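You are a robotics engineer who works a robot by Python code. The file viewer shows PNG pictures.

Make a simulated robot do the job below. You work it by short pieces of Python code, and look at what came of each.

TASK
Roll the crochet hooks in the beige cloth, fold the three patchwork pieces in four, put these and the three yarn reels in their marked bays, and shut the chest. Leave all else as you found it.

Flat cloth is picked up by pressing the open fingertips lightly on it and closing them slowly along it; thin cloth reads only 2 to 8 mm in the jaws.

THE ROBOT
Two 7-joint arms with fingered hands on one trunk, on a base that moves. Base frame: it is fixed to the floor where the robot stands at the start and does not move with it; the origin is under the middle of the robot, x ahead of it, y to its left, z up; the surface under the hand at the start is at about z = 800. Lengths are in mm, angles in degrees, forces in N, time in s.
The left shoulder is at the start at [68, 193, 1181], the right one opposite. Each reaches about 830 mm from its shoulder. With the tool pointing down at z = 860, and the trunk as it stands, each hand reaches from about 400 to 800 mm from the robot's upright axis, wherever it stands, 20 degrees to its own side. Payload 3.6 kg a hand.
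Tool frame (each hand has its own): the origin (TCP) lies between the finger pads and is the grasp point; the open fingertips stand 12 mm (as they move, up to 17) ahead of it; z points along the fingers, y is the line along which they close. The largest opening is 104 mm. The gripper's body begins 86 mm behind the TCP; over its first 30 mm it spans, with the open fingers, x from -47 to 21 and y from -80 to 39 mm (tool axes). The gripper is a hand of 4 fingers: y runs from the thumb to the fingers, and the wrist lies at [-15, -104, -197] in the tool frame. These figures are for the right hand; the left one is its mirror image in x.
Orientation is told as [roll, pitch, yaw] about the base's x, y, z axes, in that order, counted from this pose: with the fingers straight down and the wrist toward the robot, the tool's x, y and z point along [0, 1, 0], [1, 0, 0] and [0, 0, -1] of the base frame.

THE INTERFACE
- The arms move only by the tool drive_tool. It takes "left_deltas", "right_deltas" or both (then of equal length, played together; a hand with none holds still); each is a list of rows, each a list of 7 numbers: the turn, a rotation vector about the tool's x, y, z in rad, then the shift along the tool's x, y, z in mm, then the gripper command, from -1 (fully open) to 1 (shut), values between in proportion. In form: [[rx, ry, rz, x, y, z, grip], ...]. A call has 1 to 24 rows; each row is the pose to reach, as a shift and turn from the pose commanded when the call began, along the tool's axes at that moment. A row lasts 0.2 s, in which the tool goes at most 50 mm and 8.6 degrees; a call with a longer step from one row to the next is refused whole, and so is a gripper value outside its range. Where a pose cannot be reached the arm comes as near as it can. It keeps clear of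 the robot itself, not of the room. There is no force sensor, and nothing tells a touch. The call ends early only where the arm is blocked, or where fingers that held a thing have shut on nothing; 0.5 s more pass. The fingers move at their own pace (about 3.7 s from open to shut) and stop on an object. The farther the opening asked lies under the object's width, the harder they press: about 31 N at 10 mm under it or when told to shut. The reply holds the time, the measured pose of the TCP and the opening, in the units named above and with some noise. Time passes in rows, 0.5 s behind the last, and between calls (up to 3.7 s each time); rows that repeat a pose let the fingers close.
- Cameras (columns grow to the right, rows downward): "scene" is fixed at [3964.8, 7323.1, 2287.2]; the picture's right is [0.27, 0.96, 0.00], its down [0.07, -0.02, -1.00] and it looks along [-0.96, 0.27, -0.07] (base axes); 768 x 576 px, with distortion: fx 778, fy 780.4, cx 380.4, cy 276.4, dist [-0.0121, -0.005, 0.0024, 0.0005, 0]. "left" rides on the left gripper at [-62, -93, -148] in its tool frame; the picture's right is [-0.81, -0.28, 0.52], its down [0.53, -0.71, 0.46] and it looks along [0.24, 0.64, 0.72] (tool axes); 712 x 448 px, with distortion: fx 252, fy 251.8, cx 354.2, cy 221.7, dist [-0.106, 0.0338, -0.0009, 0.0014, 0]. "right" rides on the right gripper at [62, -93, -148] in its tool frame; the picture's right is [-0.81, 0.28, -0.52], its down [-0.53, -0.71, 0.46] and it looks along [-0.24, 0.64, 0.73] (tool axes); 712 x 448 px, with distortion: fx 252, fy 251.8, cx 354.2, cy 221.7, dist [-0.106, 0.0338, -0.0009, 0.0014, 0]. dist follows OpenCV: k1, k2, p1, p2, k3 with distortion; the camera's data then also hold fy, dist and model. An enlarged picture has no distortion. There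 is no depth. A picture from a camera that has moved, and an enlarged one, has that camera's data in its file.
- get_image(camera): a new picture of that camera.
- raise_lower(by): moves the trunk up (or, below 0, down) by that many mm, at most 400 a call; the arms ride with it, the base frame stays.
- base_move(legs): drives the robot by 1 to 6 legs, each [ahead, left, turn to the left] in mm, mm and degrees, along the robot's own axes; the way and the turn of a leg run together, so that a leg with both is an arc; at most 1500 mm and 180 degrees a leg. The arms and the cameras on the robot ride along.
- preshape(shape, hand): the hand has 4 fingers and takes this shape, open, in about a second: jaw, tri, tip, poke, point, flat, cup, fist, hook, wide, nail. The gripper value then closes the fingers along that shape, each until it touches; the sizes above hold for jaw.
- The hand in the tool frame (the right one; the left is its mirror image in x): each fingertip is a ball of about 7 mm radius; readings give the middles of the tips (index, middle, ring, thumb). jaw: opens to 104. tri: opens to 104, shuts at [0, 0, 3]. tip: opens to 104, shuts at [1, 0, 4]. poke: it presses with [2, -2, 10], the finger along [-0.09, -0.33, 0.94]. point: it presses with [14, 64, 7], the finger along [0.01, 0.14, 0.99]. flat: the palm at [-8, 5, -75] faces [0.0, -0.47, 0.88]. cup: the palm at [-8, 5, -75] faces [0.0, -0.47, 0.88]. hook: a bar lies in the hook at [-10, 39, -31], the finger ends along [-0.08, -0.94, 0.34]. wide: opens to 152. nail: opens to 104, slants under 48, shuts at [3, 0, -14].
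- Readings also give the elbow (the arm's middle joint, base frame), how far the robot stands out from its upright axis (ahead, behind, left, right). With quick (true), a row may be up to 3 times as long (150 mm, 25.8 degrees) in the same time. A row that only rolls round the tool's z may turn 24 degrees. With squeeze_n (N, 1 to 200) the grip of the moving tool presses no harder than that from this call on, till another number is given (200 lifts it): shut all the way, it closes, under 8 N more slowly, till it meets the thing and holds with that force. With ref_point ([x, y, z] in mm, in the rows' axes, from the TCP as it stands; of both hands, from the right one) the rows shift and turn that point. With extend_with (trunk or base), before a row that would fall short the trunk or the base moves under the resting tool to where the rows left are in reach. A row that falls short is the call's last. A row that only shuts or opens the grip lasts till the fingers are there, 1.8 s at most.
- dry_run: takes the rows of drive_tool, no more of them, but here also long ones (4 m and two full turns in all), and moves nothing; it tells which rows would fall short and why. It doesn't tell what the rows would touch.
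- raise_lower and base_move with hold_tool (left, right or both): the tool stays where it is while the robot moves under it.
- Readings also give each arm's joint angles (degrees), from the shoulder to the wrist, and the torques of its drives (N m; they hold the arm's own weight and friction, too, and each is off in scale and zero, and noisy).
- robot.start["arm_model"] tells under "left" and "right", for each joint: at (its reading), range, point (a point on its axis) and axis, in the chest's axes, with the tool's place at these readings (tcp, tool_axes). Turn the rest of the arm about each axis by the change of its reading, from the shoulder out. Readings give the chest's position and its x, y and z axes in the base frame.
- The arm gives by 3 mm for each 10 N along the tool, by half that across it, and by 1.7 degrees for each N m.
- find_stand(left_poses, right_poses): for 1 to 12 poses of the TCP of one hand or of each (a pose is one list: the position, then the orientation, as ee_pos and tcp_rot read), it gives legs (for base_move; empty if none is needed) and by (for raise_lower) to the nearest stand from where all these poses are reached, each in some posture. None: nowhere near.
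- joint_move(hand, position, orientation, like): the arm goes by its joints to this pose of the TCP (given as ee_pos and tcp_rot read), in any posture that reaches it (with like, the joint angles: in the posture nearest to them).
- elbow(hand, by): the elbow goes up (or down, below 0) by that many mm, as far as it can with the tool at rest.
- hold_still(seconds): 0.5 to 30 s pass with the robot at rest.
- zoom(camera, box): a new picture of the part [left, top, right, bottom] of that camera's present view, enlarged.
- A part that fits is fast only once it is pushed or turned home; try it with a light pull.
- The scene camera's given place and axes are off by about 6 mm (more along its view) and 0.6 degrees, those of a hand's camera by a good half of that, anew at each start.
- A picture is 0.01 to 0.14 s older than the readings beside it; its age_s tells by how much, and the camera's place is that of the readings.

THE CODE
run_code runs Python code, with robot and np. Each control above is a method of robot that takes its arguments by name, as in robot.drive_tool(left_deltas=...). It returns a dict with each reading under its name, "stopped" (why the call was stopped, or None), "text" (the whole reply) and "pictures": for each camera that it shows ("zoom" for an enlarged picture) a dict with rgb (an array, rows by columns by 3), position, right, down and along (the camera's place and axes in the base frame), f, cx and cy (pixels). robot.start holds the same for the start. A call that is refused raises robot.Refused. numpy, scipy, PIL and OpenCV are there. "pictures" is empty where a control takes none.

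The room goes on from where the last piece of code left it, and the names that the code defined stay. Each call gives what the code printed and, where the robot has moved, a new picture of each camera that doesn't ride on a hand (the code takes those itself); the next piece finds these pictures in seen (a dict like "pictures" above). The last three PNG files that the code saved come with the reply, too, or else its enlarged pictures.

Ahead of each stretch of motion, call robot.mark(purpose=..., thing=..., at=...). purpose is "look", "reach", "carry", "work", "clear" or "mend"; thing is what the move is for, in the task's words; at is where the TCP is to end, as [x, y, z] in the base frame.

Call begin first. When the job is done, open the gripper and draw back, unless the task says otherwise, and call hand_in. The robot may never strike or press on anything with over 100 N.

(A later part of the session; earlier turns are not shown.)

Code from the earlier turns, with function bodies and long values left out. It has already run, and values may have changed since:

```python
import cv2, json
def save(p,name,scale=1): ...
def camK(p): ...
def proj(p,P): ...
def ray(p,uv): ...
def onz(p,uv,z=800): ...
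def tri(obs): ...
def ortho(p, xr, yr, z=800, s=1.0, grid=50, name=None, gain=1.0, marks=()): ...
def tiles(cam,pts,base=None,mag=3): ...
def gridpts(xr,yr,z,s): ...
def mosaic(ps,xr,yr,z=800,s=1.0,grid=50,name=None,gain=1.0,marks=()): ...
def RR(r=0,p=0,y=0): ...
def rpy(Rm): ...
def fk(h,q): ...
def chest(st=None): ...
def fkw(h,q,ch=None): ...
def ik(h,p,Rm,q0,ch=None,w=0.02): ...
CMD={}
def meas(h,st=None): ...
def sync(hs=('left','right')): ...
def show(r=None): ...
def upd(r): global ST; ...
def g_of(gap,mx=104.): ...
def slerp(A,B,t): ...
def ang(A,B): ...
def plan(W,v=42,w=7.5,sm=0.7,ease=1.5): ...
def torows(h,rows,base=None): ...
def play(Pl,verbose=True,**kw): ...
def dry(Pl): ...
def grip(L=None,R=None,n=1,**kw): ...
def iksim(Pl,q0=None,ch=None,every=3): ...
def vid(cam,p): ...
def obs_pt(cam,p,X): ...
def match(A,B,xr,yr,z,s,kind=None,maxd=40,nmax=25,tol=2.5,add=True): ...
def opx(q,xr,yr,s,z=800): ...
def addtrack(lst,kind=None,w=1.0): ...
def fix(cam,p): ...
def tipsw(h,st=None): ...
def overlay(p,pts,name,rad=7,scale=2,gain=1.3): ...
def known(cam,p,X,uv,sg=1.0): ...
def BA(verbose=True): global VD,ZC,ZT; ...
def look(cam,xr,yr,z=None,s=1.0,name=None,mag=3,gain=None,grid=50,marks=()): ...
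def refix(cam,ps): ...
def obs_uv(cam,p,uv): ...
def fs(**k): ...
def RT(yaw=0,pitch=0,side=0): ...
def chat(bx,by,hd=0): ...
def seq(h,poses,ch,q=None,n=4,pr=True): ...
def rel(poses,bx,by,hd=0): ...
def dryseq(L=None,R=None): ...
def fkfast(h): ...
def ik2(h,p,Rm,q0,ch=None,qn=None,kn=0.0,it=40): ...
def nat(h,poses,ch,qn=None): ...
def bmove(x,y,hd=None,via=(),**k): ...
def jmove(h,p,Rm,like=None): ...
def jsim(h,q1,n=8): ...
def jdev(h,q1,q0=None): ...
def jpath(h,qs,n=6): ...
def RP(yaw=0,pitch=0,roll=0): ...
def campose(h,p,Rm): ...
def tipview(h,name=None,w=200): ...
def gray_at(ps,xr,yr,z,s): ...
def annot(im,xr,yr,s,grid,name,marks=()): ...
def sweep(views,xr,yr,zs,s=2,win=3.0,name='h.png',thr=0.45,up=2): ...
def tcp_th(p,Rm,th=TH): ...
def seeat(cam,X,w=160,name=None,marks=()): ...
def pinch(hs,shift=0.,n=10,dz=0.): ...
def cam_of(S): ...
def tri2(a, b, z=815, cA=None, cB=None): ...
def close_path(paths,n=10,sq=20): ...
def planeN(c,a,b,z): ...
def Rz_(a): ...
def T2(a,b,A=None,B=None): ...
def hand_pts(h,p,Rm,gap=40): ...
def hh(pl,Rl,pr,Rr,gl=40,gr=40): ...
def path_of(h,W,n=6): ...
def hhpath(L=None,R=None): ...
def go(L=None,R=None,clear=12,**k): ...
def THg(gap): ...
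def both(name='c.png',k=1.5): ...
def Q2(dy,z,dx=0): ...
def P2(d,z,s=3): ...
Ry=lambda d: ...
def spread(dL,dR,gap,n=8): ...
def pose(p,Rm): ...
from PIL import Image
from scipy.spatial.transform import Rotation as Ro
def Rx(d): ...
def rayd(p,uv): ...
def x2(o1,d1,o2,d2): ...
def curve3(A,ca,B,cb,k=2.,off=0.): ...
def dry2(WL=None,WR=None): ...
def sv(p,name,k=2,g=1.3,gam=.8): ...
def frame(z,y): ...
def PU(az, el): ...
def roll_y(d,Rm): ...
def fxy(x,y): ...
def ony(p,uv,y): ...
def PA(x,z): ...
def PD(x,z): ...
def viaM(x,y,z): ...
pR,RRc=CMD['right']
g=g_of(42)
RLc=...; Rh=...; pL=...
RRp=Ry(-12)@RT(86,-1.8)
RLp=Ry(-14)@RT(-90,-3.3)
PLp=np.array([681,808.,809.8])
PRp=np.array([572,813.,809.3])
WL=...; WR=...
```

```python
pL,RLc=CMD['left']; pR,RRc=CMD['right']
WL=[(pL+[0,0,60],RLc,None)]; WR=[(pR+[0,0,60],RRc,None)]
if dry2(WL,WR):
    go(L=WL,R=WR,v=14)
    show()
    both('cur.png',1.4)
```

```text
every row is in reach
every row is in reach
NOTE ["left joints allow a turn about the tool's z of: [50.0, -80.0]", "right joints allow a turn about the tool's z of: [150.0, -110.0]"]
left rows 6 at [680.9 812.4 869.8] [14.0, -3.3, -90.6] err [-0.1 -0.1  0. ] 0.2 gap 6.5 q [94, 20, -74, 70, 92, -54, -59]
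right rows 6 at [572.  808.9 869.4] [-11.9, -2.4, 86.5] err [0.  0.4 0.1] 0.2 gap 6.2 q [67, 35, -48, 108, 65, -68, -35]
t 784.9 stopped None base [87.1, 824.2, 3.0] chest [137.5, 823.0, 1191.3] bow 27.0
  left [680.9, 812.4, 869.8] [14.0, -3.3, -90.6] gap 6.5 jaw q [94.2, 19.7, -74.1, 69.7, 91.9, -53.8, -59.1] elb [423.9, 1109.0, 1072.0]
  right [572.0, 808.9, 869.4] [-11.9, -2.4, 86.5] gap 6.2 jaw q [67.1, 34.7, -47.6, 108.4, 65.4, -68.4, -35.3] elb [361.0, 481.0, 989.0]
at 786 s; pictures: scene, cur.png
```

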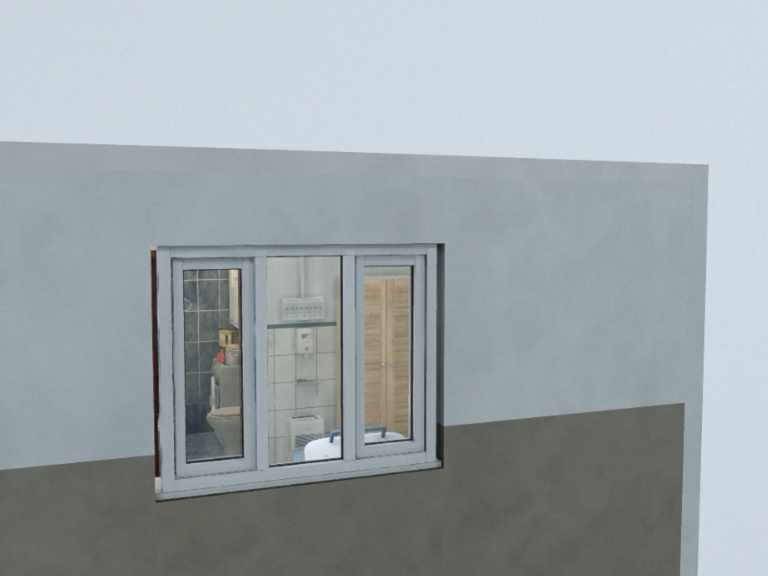

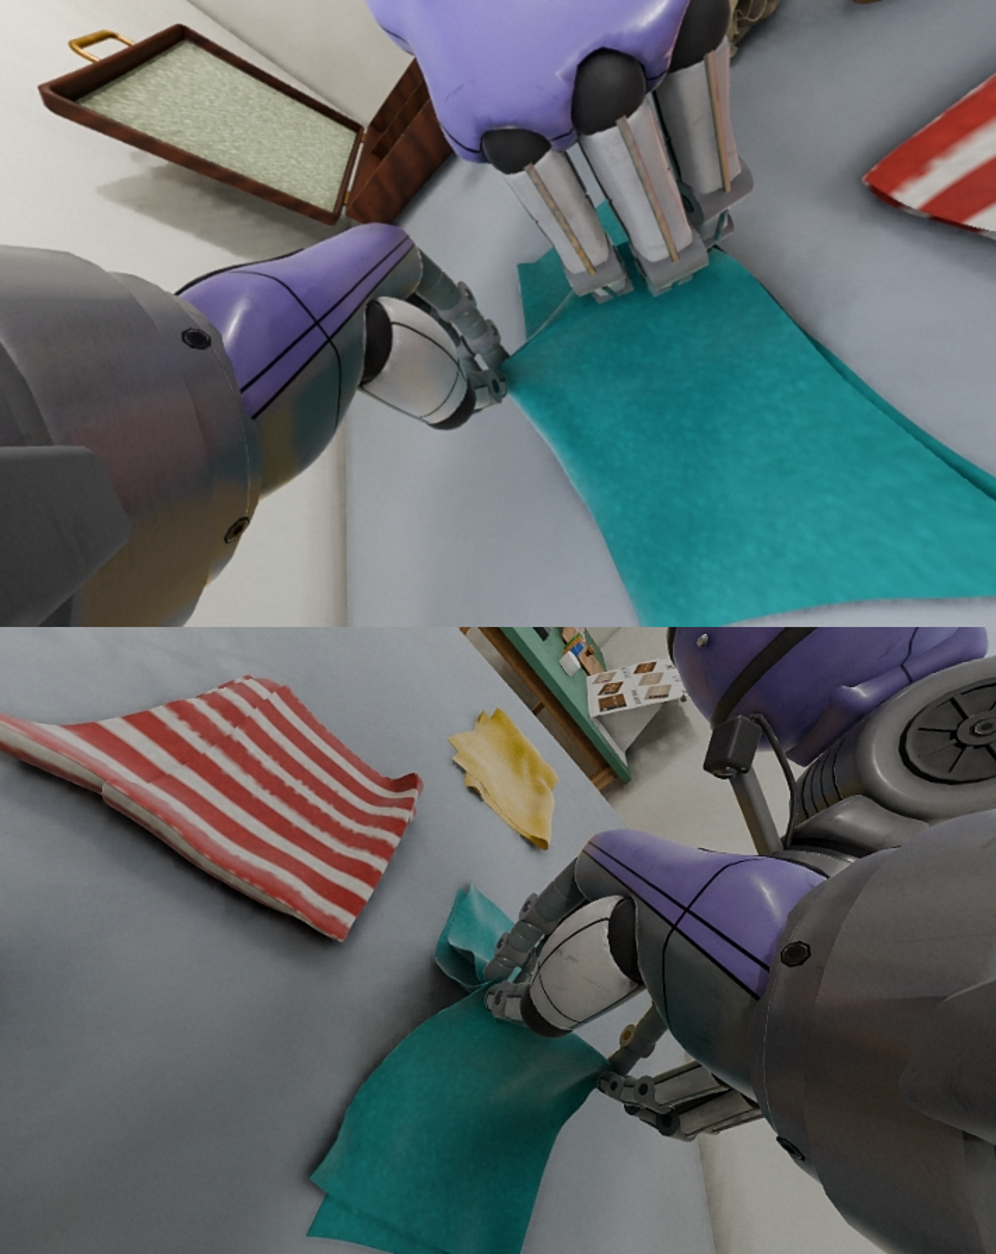

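```python
pL,RLc=CMD['left']; pR,RRc=CMD['right']
WL=[(np.array([681,811,960.]),RLc,None),(np.array([681,811,1040.]),RLc,None)]; WR=[(np.array([572,811,960.]),RRc,None),(np.array([572,811,1040.]),RRc,None)]
if dry2(WL,WR):
    go(L=WL,R=WR,v=22)
    show()
    both('cur.png',1.4)
    SA=look('left',(440,960),(-80,440),z=875,s=1.8,name='a.png')
```

```text
every row is in reach
every row is in reach
NOTE ["left joints allow a turn about the tool's z of: [50.0, -80.0]", "right joints allow a turn about the tool's z of: [150.0, -110.0]"]
left rows 10 at [ 681.1  811.2 1039.6] [14.0, -3.3, -90.6] err [ 0.1  0.2 -0.4] 0.2 gap 6.5 q [110, 21, -70, 74, 98, -67, -48]
right rows 10 at [ 571.6  811.4 1040.7] [-11.9, -2.4, 86.5] err [-0.4  0.4  0.7] 0.2 gap 6.2 q [87, 32, -41, 112, 78, -87, -22]
t 793.4 stopped None base [87.1, 824.3, 3.0] chest [137.4, 823.1, 1191.4] bow 27.0
  left [681.1, 811.2, 1039.6] [14.0, -3.3, -90.6] gap 6.5 jaw q [110.5, 20.7, -70.2, 74.3, 97.8, -66.9, -48.2] elb [442.0, 1116.0, 1159.0]
  right [571.6, 811.4, 1040.7] [-11.9, -2.4, 86.5] gap 6.2 jaw q [86.9, 31.7, -40.8, 112.3, 77.7, -86.6, -22.3] elb [422.0, 497.0, 1063.0]
at 797 s; pictures: scene, cur.png, a.png
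```

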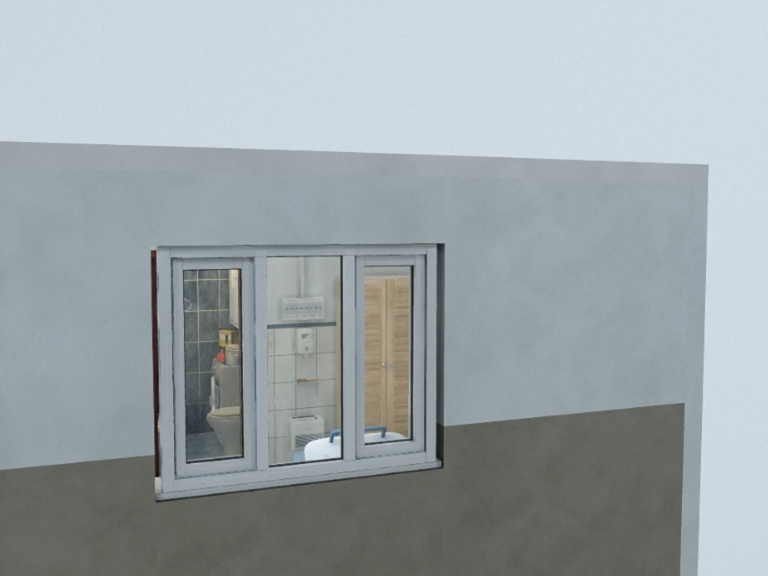

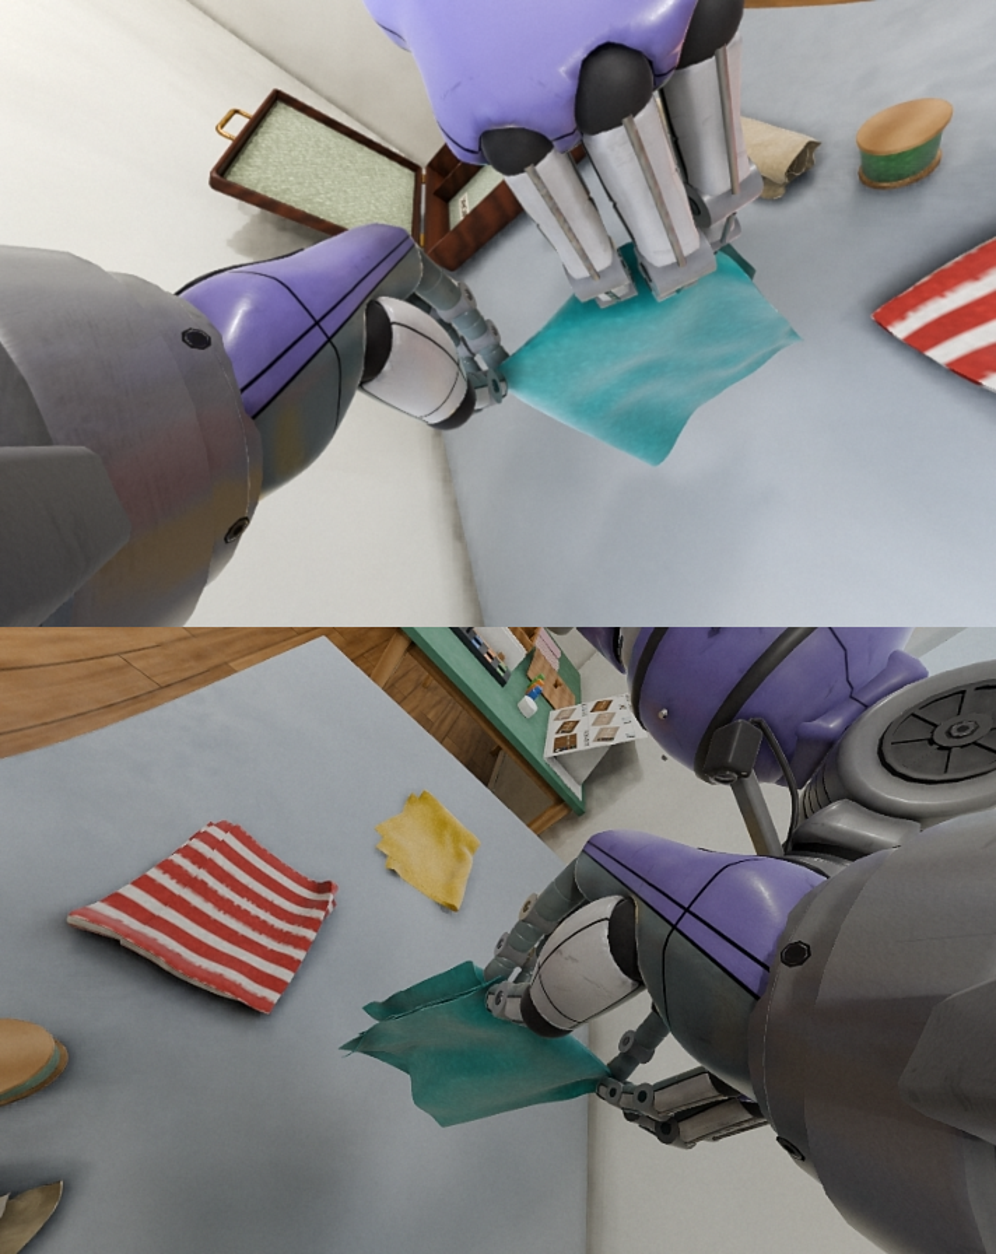

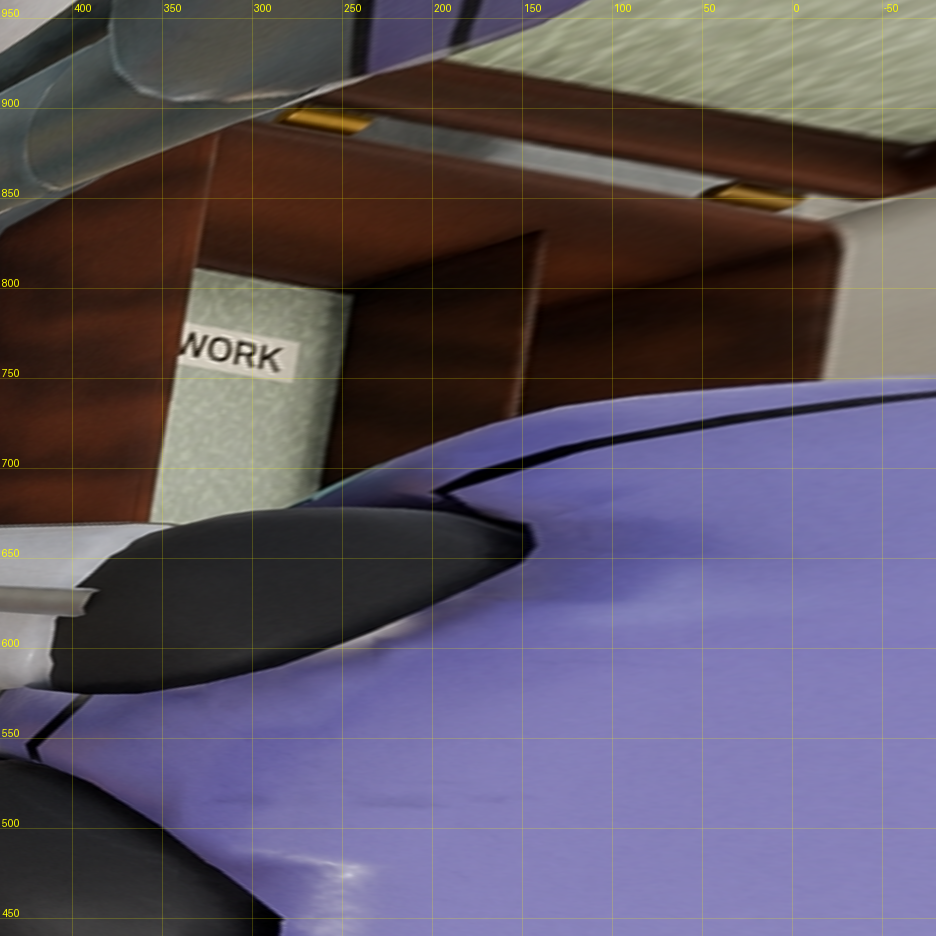

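```python
TH=np.radians(-9.8); U=np.array([np.cos(TH),np.sin(TH),0]); V=np.array([-np.sin(TH),np.cos(TH),0]); O=np.array([480,43,0.])
def CW(u,v,z): return O+U*u+V*v+[0,0,z]
def Rz(d): return Ro.from_euler('z',d,degrees=True).as_matrix()
def lay(uc,lean,toeL=0,toeR=0):
    L=[];R=[]
    for v,z in ((400,990),(290,975),(235,915),(175,842)):
        L.append((CW(uc+54,v,z),Rz(-9.8)@Ry(-lean)@RT(-90+toeL,0))); R.append((CW(uc-54,v,z),Rz(-9.8)@Ry(-lean)@RT(86-toeR,-8)))
    return L,R
L,R=lay(240,18)
print([np.round(p) for p,_ in L])
def wr(h,p,Rm): return p+Rm@[(15 if h=='left' else -15),-104,-197]
am=robot.start['arm_model']['left']; print(np.round(am['point'],0))
c=chest(); print(c)
res=[]
for hd in (-25,-20,-15,-10,-5,0):
  for by in range(140,421,20):
    bx=282+0.079*(300-by)-155
    ch=chat(bx,by,hd)
    m=[]
    for h,W in (('left',L),('right',R)):
        sp=np.array(robot.start['arm_model'][h]['point'][1]); 
        sh=np.array(ch[0])+np.array(ch[1])@sp if np.shape(ch[1])==(3,3) else None
        m.append(max(np.linalg.norm(wr(h,p,Rm)-sh) for p,Rm in W))
    res.append((round(max(m)),hd,by,round(bx),np.round(m)))
for r in sorted(res,key=lambda r:r[0])[:8]: print(r)
sp=np.array(robot.start['arm_model']['left']['point'][1]); print('now',np.linalg.norm(wr('left',*CMD['left'])-(np.array(c[0])+np.array(c[1])@sp)))
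```

```text
[array([838., 387., 990.]), array([819., 279., 975.]), array([810., 225., 915.]), array([799., 165., 842.])]
[[ 20. 125.   0.]
 [ 20. 193.   0.]
 [  8. 278.  37.]
 [ -4. 469. 145.]
 [ 50. 449. 223.]
 [164. 356. 352.]
 [213. 356. 328.]]
(array([ 137.4,  823.1, 1191.4]), array([[ 0.8902, -0.0504,  0.4528],
       [ 0.0449,  0.9987,  0.0229],
       [-0.4534,  0.    ,  0.8913]]))
(569, -15, 260, 130, array([569., 565.]))
(570, -20, 300, 127, array([565., 570.]))
(572, -15, 240, 132, array([571., 572.]))
(573, -20, 320, 125, array([573., 565.]))
(574, -15, 280, 129, array([574., 559.]))
(575, -25, 360, 122, array([575., 575.]))
(576, -20, 280, 129, array([558., 576.]))
(578, -25, 340, 124, array([566., 578.]))
now 514.0228693226231
at 797 s; pictures: none, as the robot has not moved
```

```python
def lay(uc,lean):
    L=[];R=[]
    for v,z in ((70,985),(150,975),(220,915),(280,845)):
        L.append((CW(uc+54,v,z),Rz(-9.8)@Ry(-lean)@RT(-90,-10))); R.append((CW(uc-54,v,z),Rz(-9.8)@Ry(-lean)@RT(86,4)))
    return L,R
for lean in (14,20):
  L,R=lay(240,lean); res=[]
  for hd in (-12,-8,-4,0):
    for by in range(100,341,20):
        bx=282+0.079*(300-by)-158
        ch=chat(bx,by,hd); m=[]
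        for h,W in (('left',L),('right',R)):
            sh=np.array(ch[0])+np.array(ch[1])@np.array(robot.start['arm_model'][h]['point'][1])
            m.append(max(np.linalg.norm(wr(h,p,Rm)-sh) for p,Rm in W))
        res.append((round(max(m)),hd,by,round(bx),np.round(m)))
  print(lean)
  for r in sorted(res,key=lambda r:r[0])[:7]: print(r)
```

```text
14
(599, -12, 180, 133, array([599., 565.]))
(599, -12, 200, 132, array([599., 558.]))
(599, -12, 220, 130, array([599., 552.]))
(600, -12, 160, 135, array([600., 572.]))
(601, -12, 140, 137, array([601., 579.]))
(601, -12, 240, 129, array([601., 547.]))
(603, -12, 120, 138, array([603., 588.]))
20
(583, -12, 180, 133, array([583., 550.]))
(583, -12, 200, 132, array([583., 543.]))
(584, -12, 160, 135, array([584., 557.]))
(584, -12, 220, 130, array([584., 537.]))
(585, -12, 240, 129, array([585., 531.]))
(586, -12, 140, 137, array([586., 565.]))
(587, -12, 260, 127, array([587., 526.]))
at 797 s; pictures: none, as the robot has not moved
```

```python
robot.mark(purpose='carry',thing='teal patchwork piece',at=[818,270,845])
bmove(125,232,-11)
both('cur.png',1.4)
SA=look('left',(440,960),(-80,440),z=875,s=1.8,name='a.png')
SB=look('right',(440,960),(-80,440),z=875,s=1.8,name='b.png')
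```

```text
t 802.6 stopped None base [127.2, 211.3, -11.4] chest [175.3, 203.0, 1191.5] bow 26.9
  left [699.9, 59.2, 1039.4] [14.0, -3.3, -104.7] gap 6.5 jaw q [110.5, 20.7, -70.2, 74.3, 97.8, -66.8, -48.2] elb [542.0, 413.0, 1158.0]
  right [594.2, 86.7, 1040.3] [-11.9, -2.4, 72.4] gap 6.2 jaw q [86.8, 31.6, -40.9, 112.2, 77.6, -86.5, -22.3] elb [372.0, -183.0, 1063.0]
at 805 s; pictures: scene, cur.png, a.png, b.png
```

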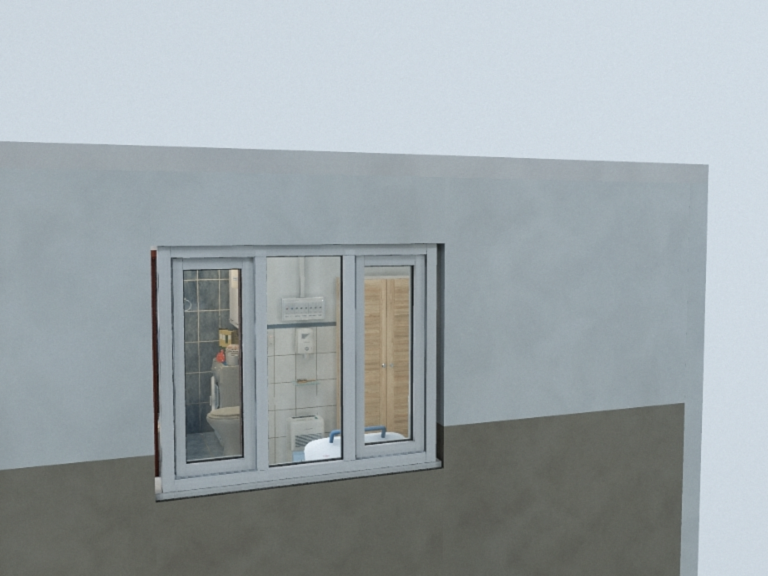

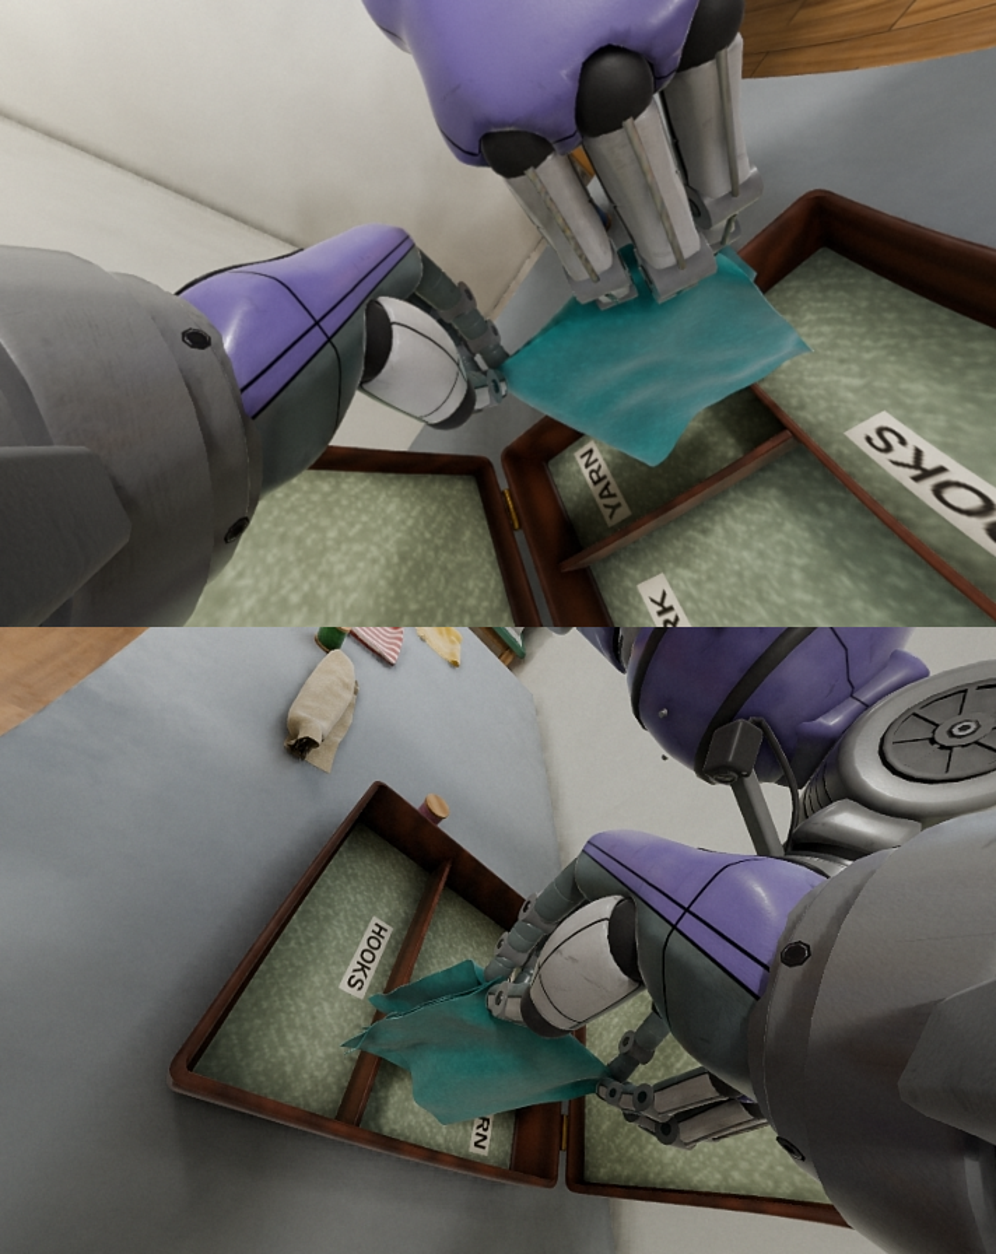

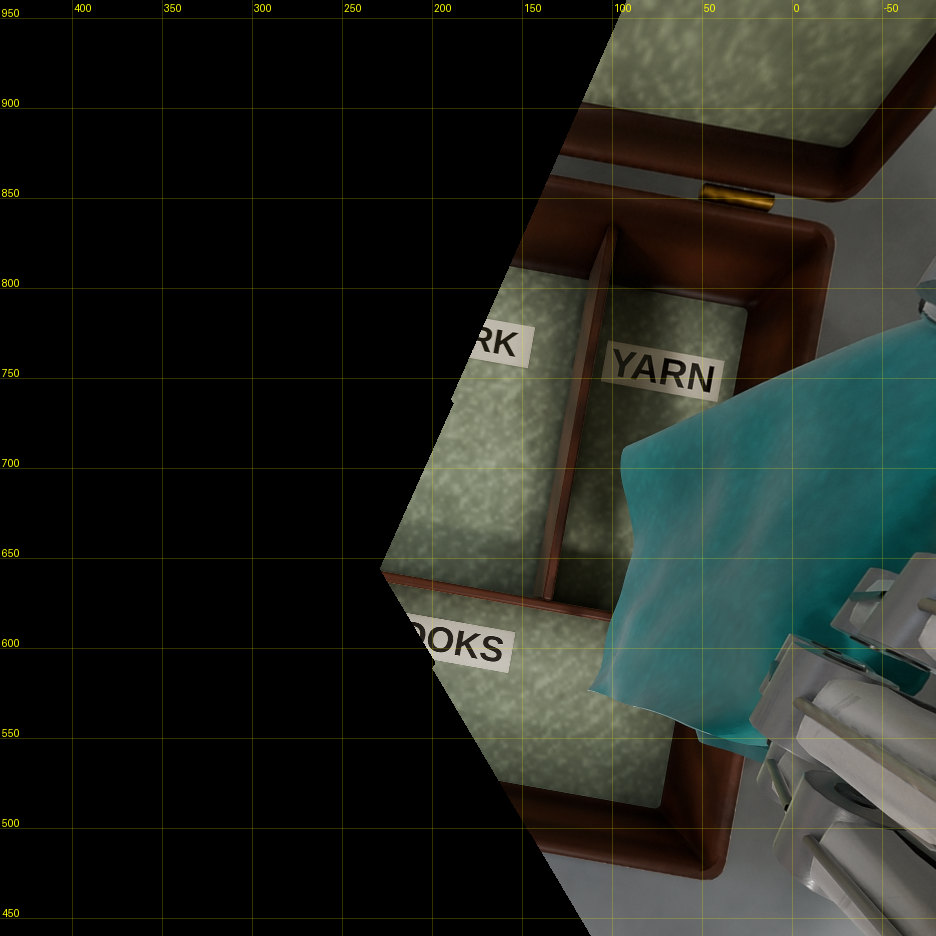

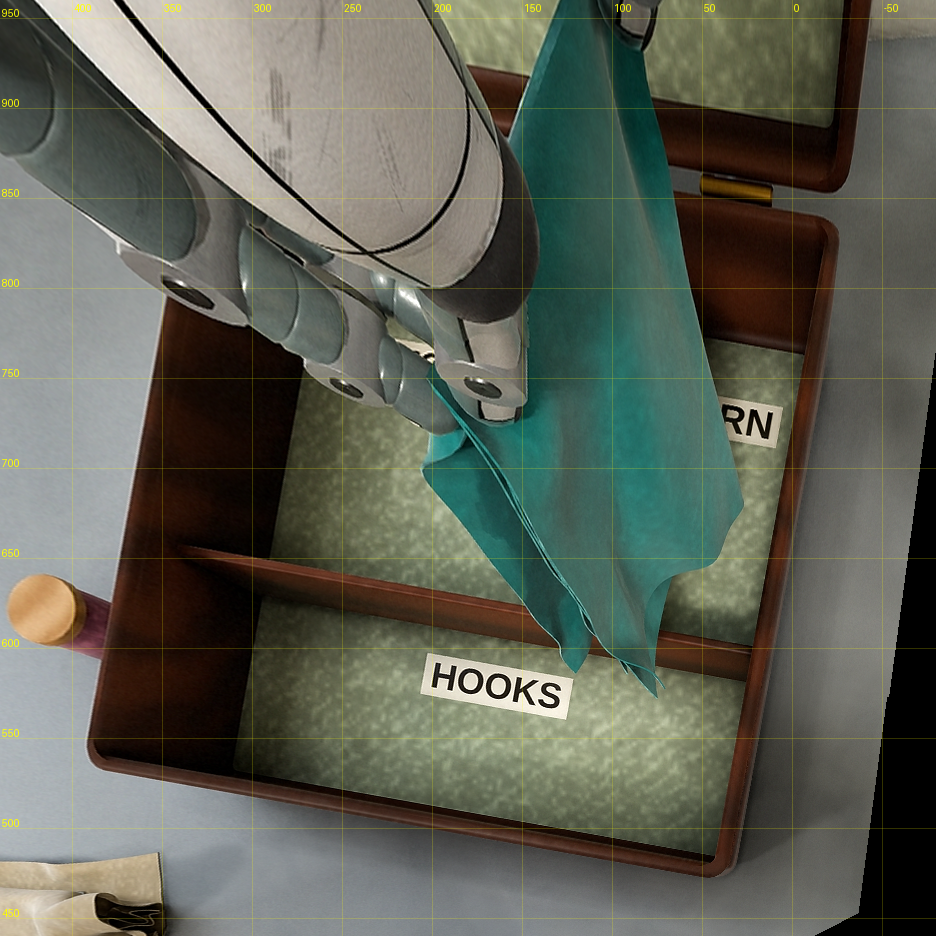

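```python
TH=np.radians(-9.9); U=np.array([np.cos(TH),np.sin(TH),0]); V=np.array([-np.sin(TH),np.cos(TH),0]); O=np.array([471,36,0.])
def WC(p): d=np.array(p,float)-O; return np.array([d@U,d@V,p[2]])
print(WC(CMD['left'][0]),WC(CMD['right'][0]))
def laypath(uR,sp,leanL,leanR,pts,yL=-90,yR=86):
    WL=[];WR=[]
    for v,z,pl_,pr_ in pts:
        WL.append((CW(uR+sp,v,z),Rz(-9.9)@Ry(-leanL)@RT(yL,pl_),None)); WR.append((CW(uR,v,z),Rz(-9.9)@Ry(-leanR)@RT(yR,pr_),None))
    return WL,WR
pts=[(64,1030,-3,-2),(70,990,-5,0),(130,975,-10,5),(180,950,-14,8),(235,910,-14,8),(292,858,-8,8)]
for lean in (14,18):
    WL,WR=laypath(182,109,lean,lean-2,pts)
    dry2(WL,WR); go(L=WL,R=WR,test=True)
```

```text
[ 221.50276963   62.20910742 1039.4       ] [ 112.6486636    71.12670799 1040.3       ]
every row is in reach
right hand would fall short: row 3, 4, 5, 6 (row 3: the arm would meet the other arm; short by 15.0 mm and 1.0 degrees; another posture of the arm reaches the last pose; with extend_with the robot looks for a place from which the rows are in reach)
hand clearance 30
rows 11
every row is in reach
left fingertips at the last pose, as now bent (base frame): [[801.0, 265.0, 855.0], [818.0, 265.0, 860.0], [834.0, 263.0, 866.0], [809.0, 276.0, 858.0]]
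right fingertips at the last pose, as now bent (base frame): [[698.0, 302.0, 852.0], [714.0, 297.0, 856.0], [729.0, 291.0, 863.0], [700.0, 288.0, 858.0]]
every row is in reach
every row is in reach
hand clearance 28
rows 11
every row is in reach
left fingertips at the last pose, as now bent (base frame): [[801.0, 265.0, 855.0], [818.0, 265.0, 861.0], [833.0, 263.0, 868.0], [809.0, 276.0, 858.0]]
right fingertips at the last pose, as now bent (base frame): [[699.0, 302.0, 852.0], [714.0, 297.0, 857.0], [728.0, 291.0, 865.0], [700.0, 288.0, 858.0]]
at 805 s; pictures: scene
```

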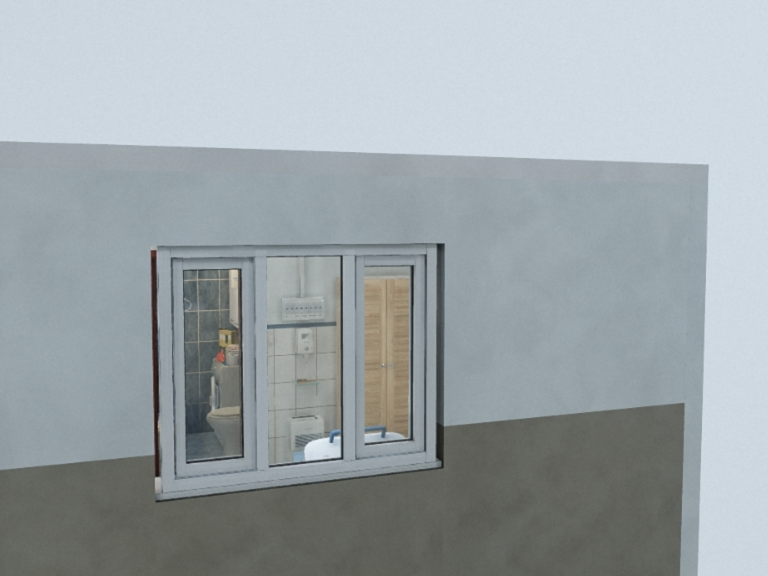

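```python
WL,WR=laypath(183,109,16,14,pts)
r=dryseq(L=[w[:2] for w in WL],R=[w[:2] for w in WR])
if 'every row is in reach' in r['text']:
    go(L=WL[:5],R=WR[:5],v=20,w=6)
    show()
    both('cur.png',1.4)
```

```text
every row is in reach
NOTE ["left joints allow a turn about the tool's z of: [20.0, -40.0]", "right joints allow a turn about the tool's z of: [110.0, -50.0]"]
left rows 17 at [799.2 216.4 910.6] [16.5, -13.3, -103.8] err [ 0.1 -0.9  0.6] 0.2 gap 5.7 q [94, 29, -58, 47, 112, -69, -93]
right rows 17 at [692.1 235.  910.2] [-14.1, 6.6, 74.2] err [ 0.4 -1.   0.2] 0.2 gap 3.0 q [88, 2, -60, 75, 56, -74, -31]
t 809.5 stopped None base [127.2, 211.1, -11.4] chest [175.4, 202.3, 1191.4] bow 27.0
  left [799.2, 216.4, 910.6] [16.5, -13.3, -103.8] gap 5.7 jaw q [94.4, 28.7, -58.5, 46.9, 111.5, -69.4, -93.1] elb [520.0, 461.0, 1087.0]
  right [692.1, 235.0, 910.2] [-14.1, 6.6, 74.2] gap 3.0 jaw q [88.5, 1.7, -59.5, 75.3, 55.7, -74.5, -30.9] elb [435.0, -29.0, 1046.0]
at 811 s; pictures: scene, cur.png
```

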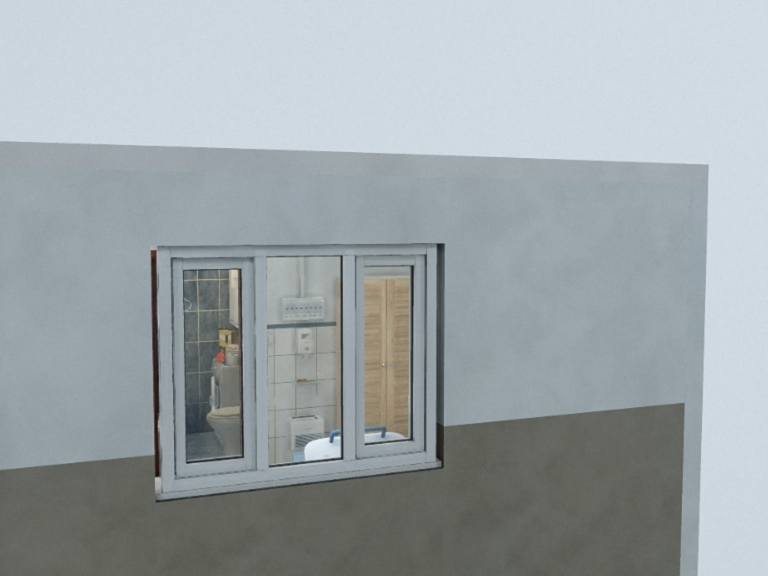

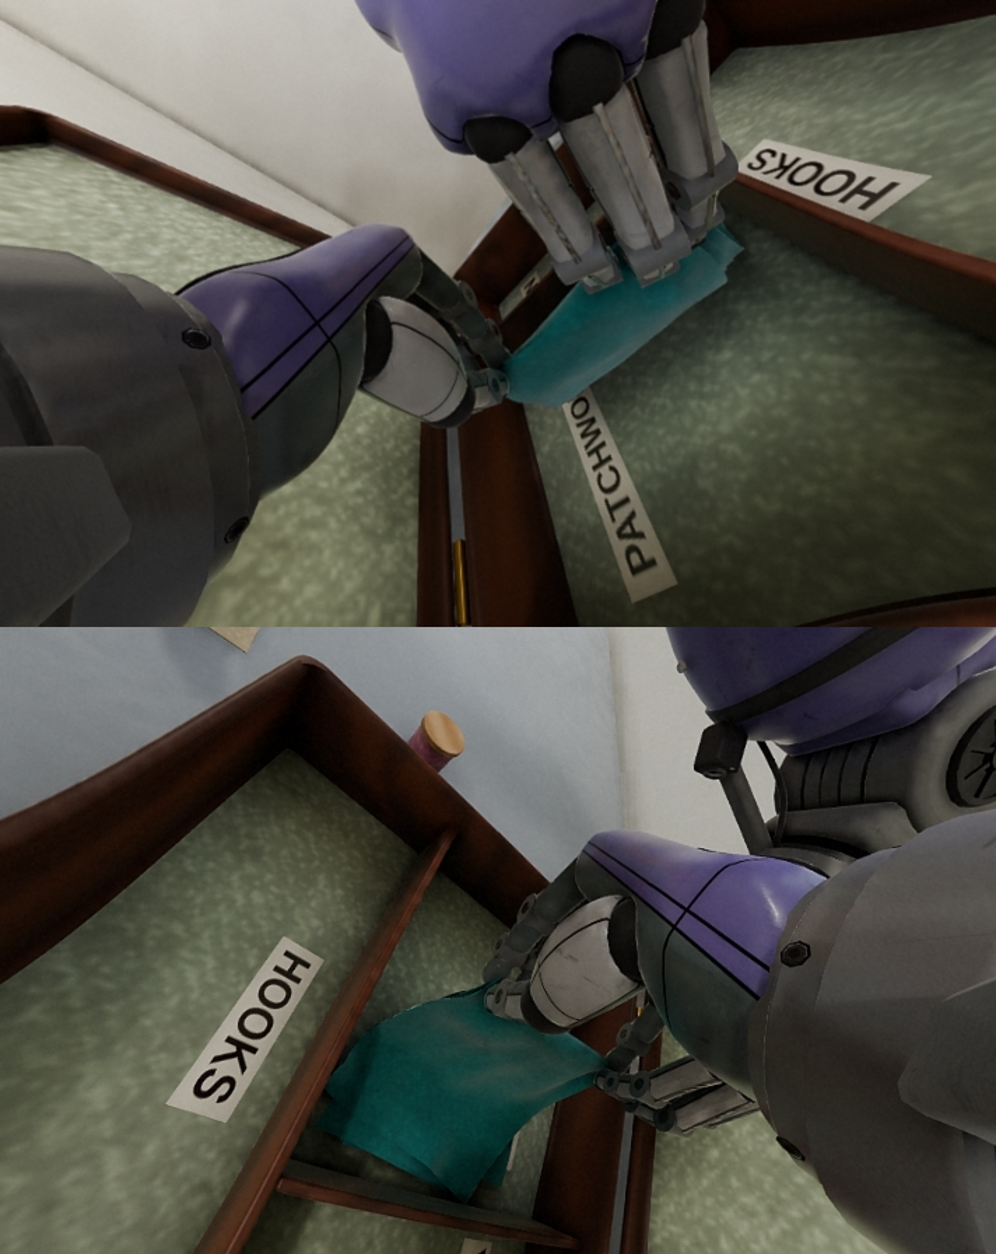

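```python
go(L=WL[5:],R=WR[5:],v=14,w=6)
show()
both('cur.png',1.4)
def lookc(cam,ur,vr,z,s=2.5,name='a.png',gain=1.6):
    # map in chest axes
    P=np.array([CW(u,v,z) for u in ur for v in vr]); 
    p=robot.get_image(camera=cam)['pictures'][cam]
    us=np.arange(ur[1],ur[0],-1/s); vs=np.arange(vr[1],vr[0],-1/s)
    G=O[None,None]+us[:,None,None]*U+vs[None,:,None]*V+np.array([0,0,z])
    uv=proj(p,G.reshape(-1,3)).reshape(len(us),len(vs),-1)[...,:2].astype(np.float32)
    im=cv2.remap(p['rgb'],uv[...,0],uv[...,1],cv2.INTER_CUBIC)
    im=np.ascontiguousarray(np.clip((im/255.)**.8*255*gain/1.3,0,255).astype(np.uint8))
    for u in range(-50,450,50):
        if ur[0]<u<ur[1]: r=int((ur[1]-u)*s); cv2.line(im,(0,r),(im.shape[1],r),(255,255,0),1); cv2.putText(im,str(u),(2,r-2),0,.4,(255,255,0),1)
    for v in range(-50,450,50):
        if vr[0]<v<vr[1]: c=int((vr[1]-v)*s); cv2.line(im,(c,0),(c,im.shape[0]),(255,255,0),1); cv2.putText(im,str(v),(c+2,12),0,.4,(255,255,0),1)
    Image.fromarray(im).save(name); return p
import cv2
lookc('right',(110,390),(100,380),816,name='b.png'); lookc('left',(110,390),(100,380),816,name='a.png');
```

```text
hand clearance 29
NOTE ["left joints allow a turn about the tool's z of: [10.0, -50.0]", "right joints allow a turn about the tool's z of: [100.0, -30.0]"]
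left rows 8 at [809.1 273.2 858.2] [16.1, -7.7, -102.1] err [ 0.2 -0.2  0.2] 0.1 gap 5.4 q [92, 29, -59, 39, 109, -70, -101]
right rows 8 at [702.1 291.8 858. ] [-14.1, 6.6, 74.2] err [ 0.6 -0.4  0. ] 0.2 gap 3.0 q [92, -6, -72, 60, 60, -61, -30]
t 817.0 stopped None base [127.1, 211.1, -11.4] chest [175.4, 202.3, 1191.8] bow 26.9
  left [809.1, 273.2, 858.2] [16.1, -7.7, -102.1] gap 5.4 jaw q [92.5, 29.1, -59.3, 38.6, 109.3, -70.1, -101.2] elb [516.0, 464.0, 1078.0]
  right [702.1, 291.8, 858.0] [-14.1, 6.6, 74.2] gap 3.0 jaw q [91.9, -6.5, -72.5, 59.8, 60.3, -60.7, -29.9] elb [444.0, 17.0, 1061.0]
at 820 s; pictures: scene, cur.png, b.png, a.png
```

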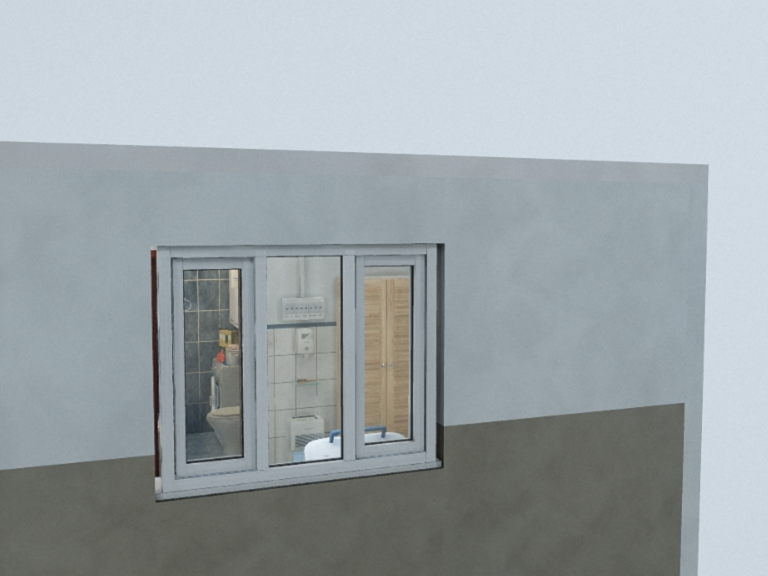

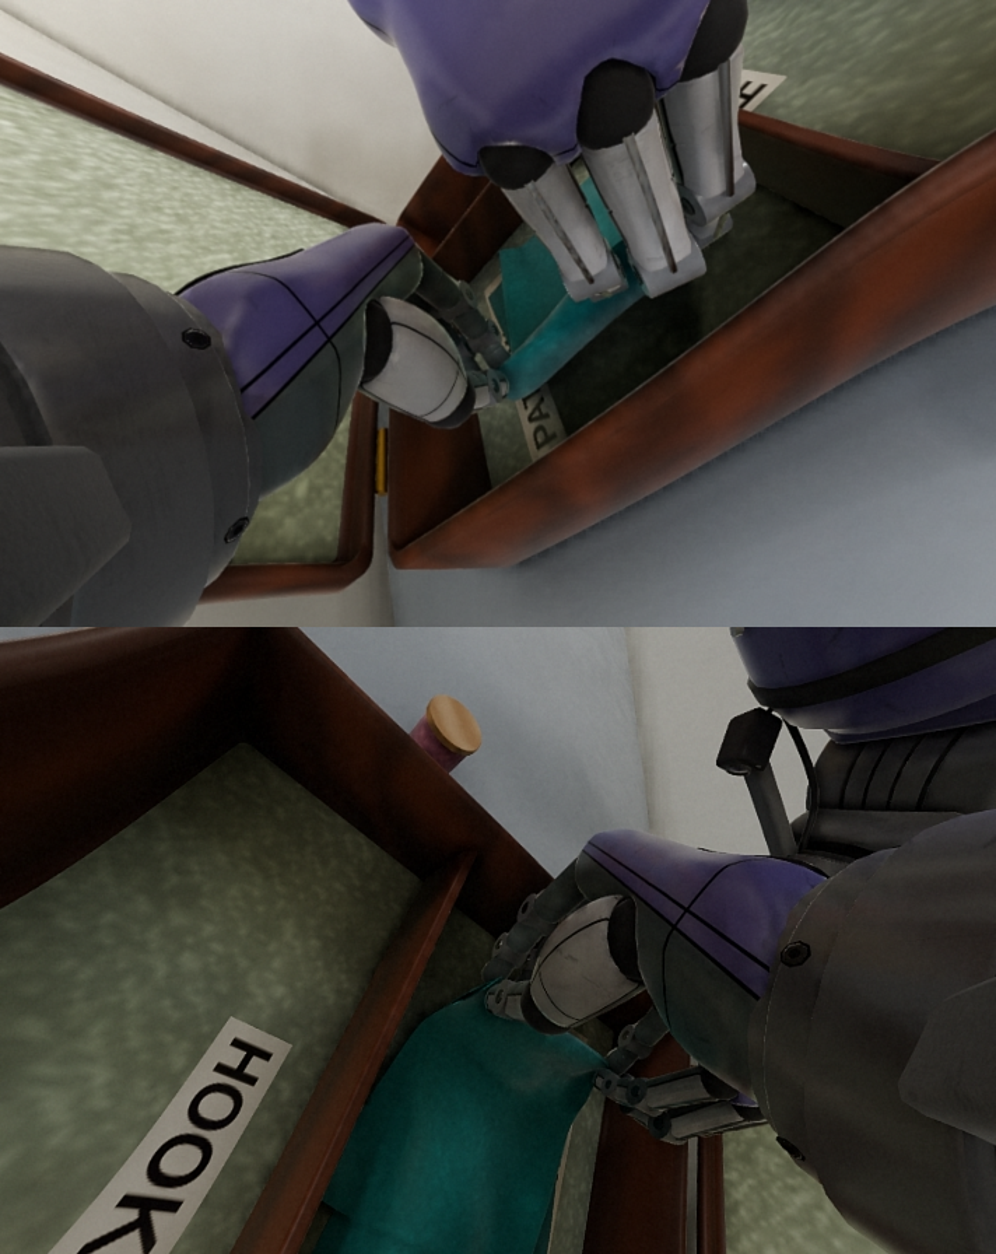

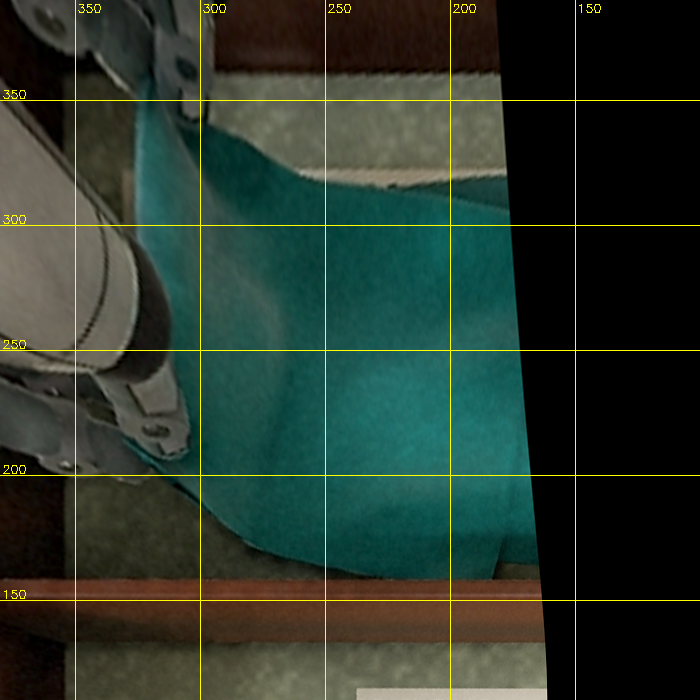

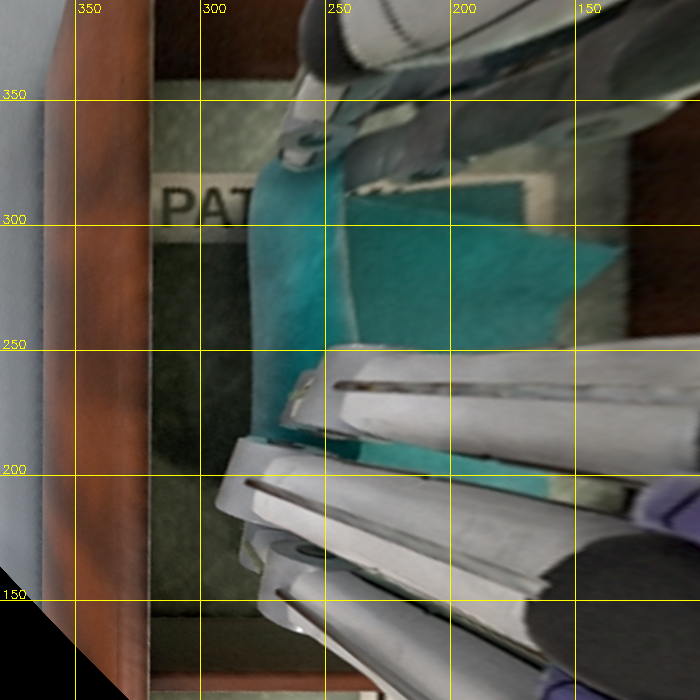

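```python
WL,WR=laypath(183,109,16,14,[(295,849,-1,6)])
go(L=WL,R=WR,v=8,w=4)
robot.mark(purpose='clear',thing='teal patchwork piece',at=list(CW(270,300,960)))
grip(L=g_of(20),R=g_of(22))
WL,WR=laypath(183,109,16,14,[(302,866,-1,4),(310,895,-2,0)])
WL2,WR2=laypath(170,112,14,12,[(312,965,-3,-2)])
go(L=WL+WL2,R=WR+WR2,v=20,w=5)
show()
both('cur.png',1.4)
lookc('right',(110,390),(100,380),816,name='b.png'); lookc('left',(110,390),(100,380),816,name='a.png');
```

```text
hand clearance 29
NOTE ["left joints allow a turn about the tool's z of: [10.0, -40.0]", "right joints allow a turn about the tool's z of: [100.0, -30.0]"]
left rows 4 at [809.6 275.6 849.8] [16.1, -1.1, -100.4] err [ 0.2 -0.8  0.8] 0.3 gap 5.4 q [93, 31, -63, 45, 104, -66, -94]
right rows 4 at [702.4 294.4 849.3] [-14.1, 4.9, 74.6] err [ 0.4 -0.7  0.3] 0.2 gap 3.0 q [95, -5, -80, 60, 66, -54, -29]
NOTE ["left joints allow a turn about the tool's z of: [10.0, -40.0]", "right joints allow a turn about the tool's z of: [100.0, -30.0]"]
left rows 1 at [809.7 275.7 850.1] [16.2, -1.1, -100.4] err [ 0.3 -0.7  1.1] 0.3 gap 19.2 q [93, 31, -63, 45, 104, -66, -94]
right rows 1 at [702.1 294.5 849. ] [-14.1, 4.9, 74.6] err [ 0.1 -0.6  0. ] 0.2 gap 22.4 q [95, -5, -80, 60, 66, -54, -29]
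hand clearance 29
NOTE ["left joints allow a turn about the tool's z of: [20.0, -80.0]", "right joints allow a turn about the tool's z of: [110.0, -40.0]"]
left rows 8 at [802.7 295.4 966.1] [13.9, -2.8, -100.6] err [0.3 0.5 1.1] 0.2 gap 19.2 q [102, 37, -61, 53, 105, -77, -84]
right rows 8 at [692.5 312.6 965. ] [-12.2, -2.8, 76.4] err [ 0.4 -1.5  0. ] 0.3 gap 22.7 q [108, 0, -82, 70, 82, -53, -23]
t 829.0 stopped None base [127.2, 211.1, -11.4] chest [175.2, 202.4, 1192.4] bow 26.9
  left [802.7, 295.4, 966.1] [13.9, -2.8, -100.6] gap 19.2 jaw q [101.5, 36.7, -60.9, 53.3, 104.9, -77.3, -83.5] elb [517.0, 501.0, 1127.0]
  right [692.5, 312.6, 965.0] [-12.2, -2.8, 76.4] gap 22.7 jaw q [107.9, -0.1, -82.0, 70.4, 81.6, -53.2, -22.8] elb [464.0, -21.0, 1139.0]
at 829 s; pictures: scene, cur.png, b.png, a.png
```

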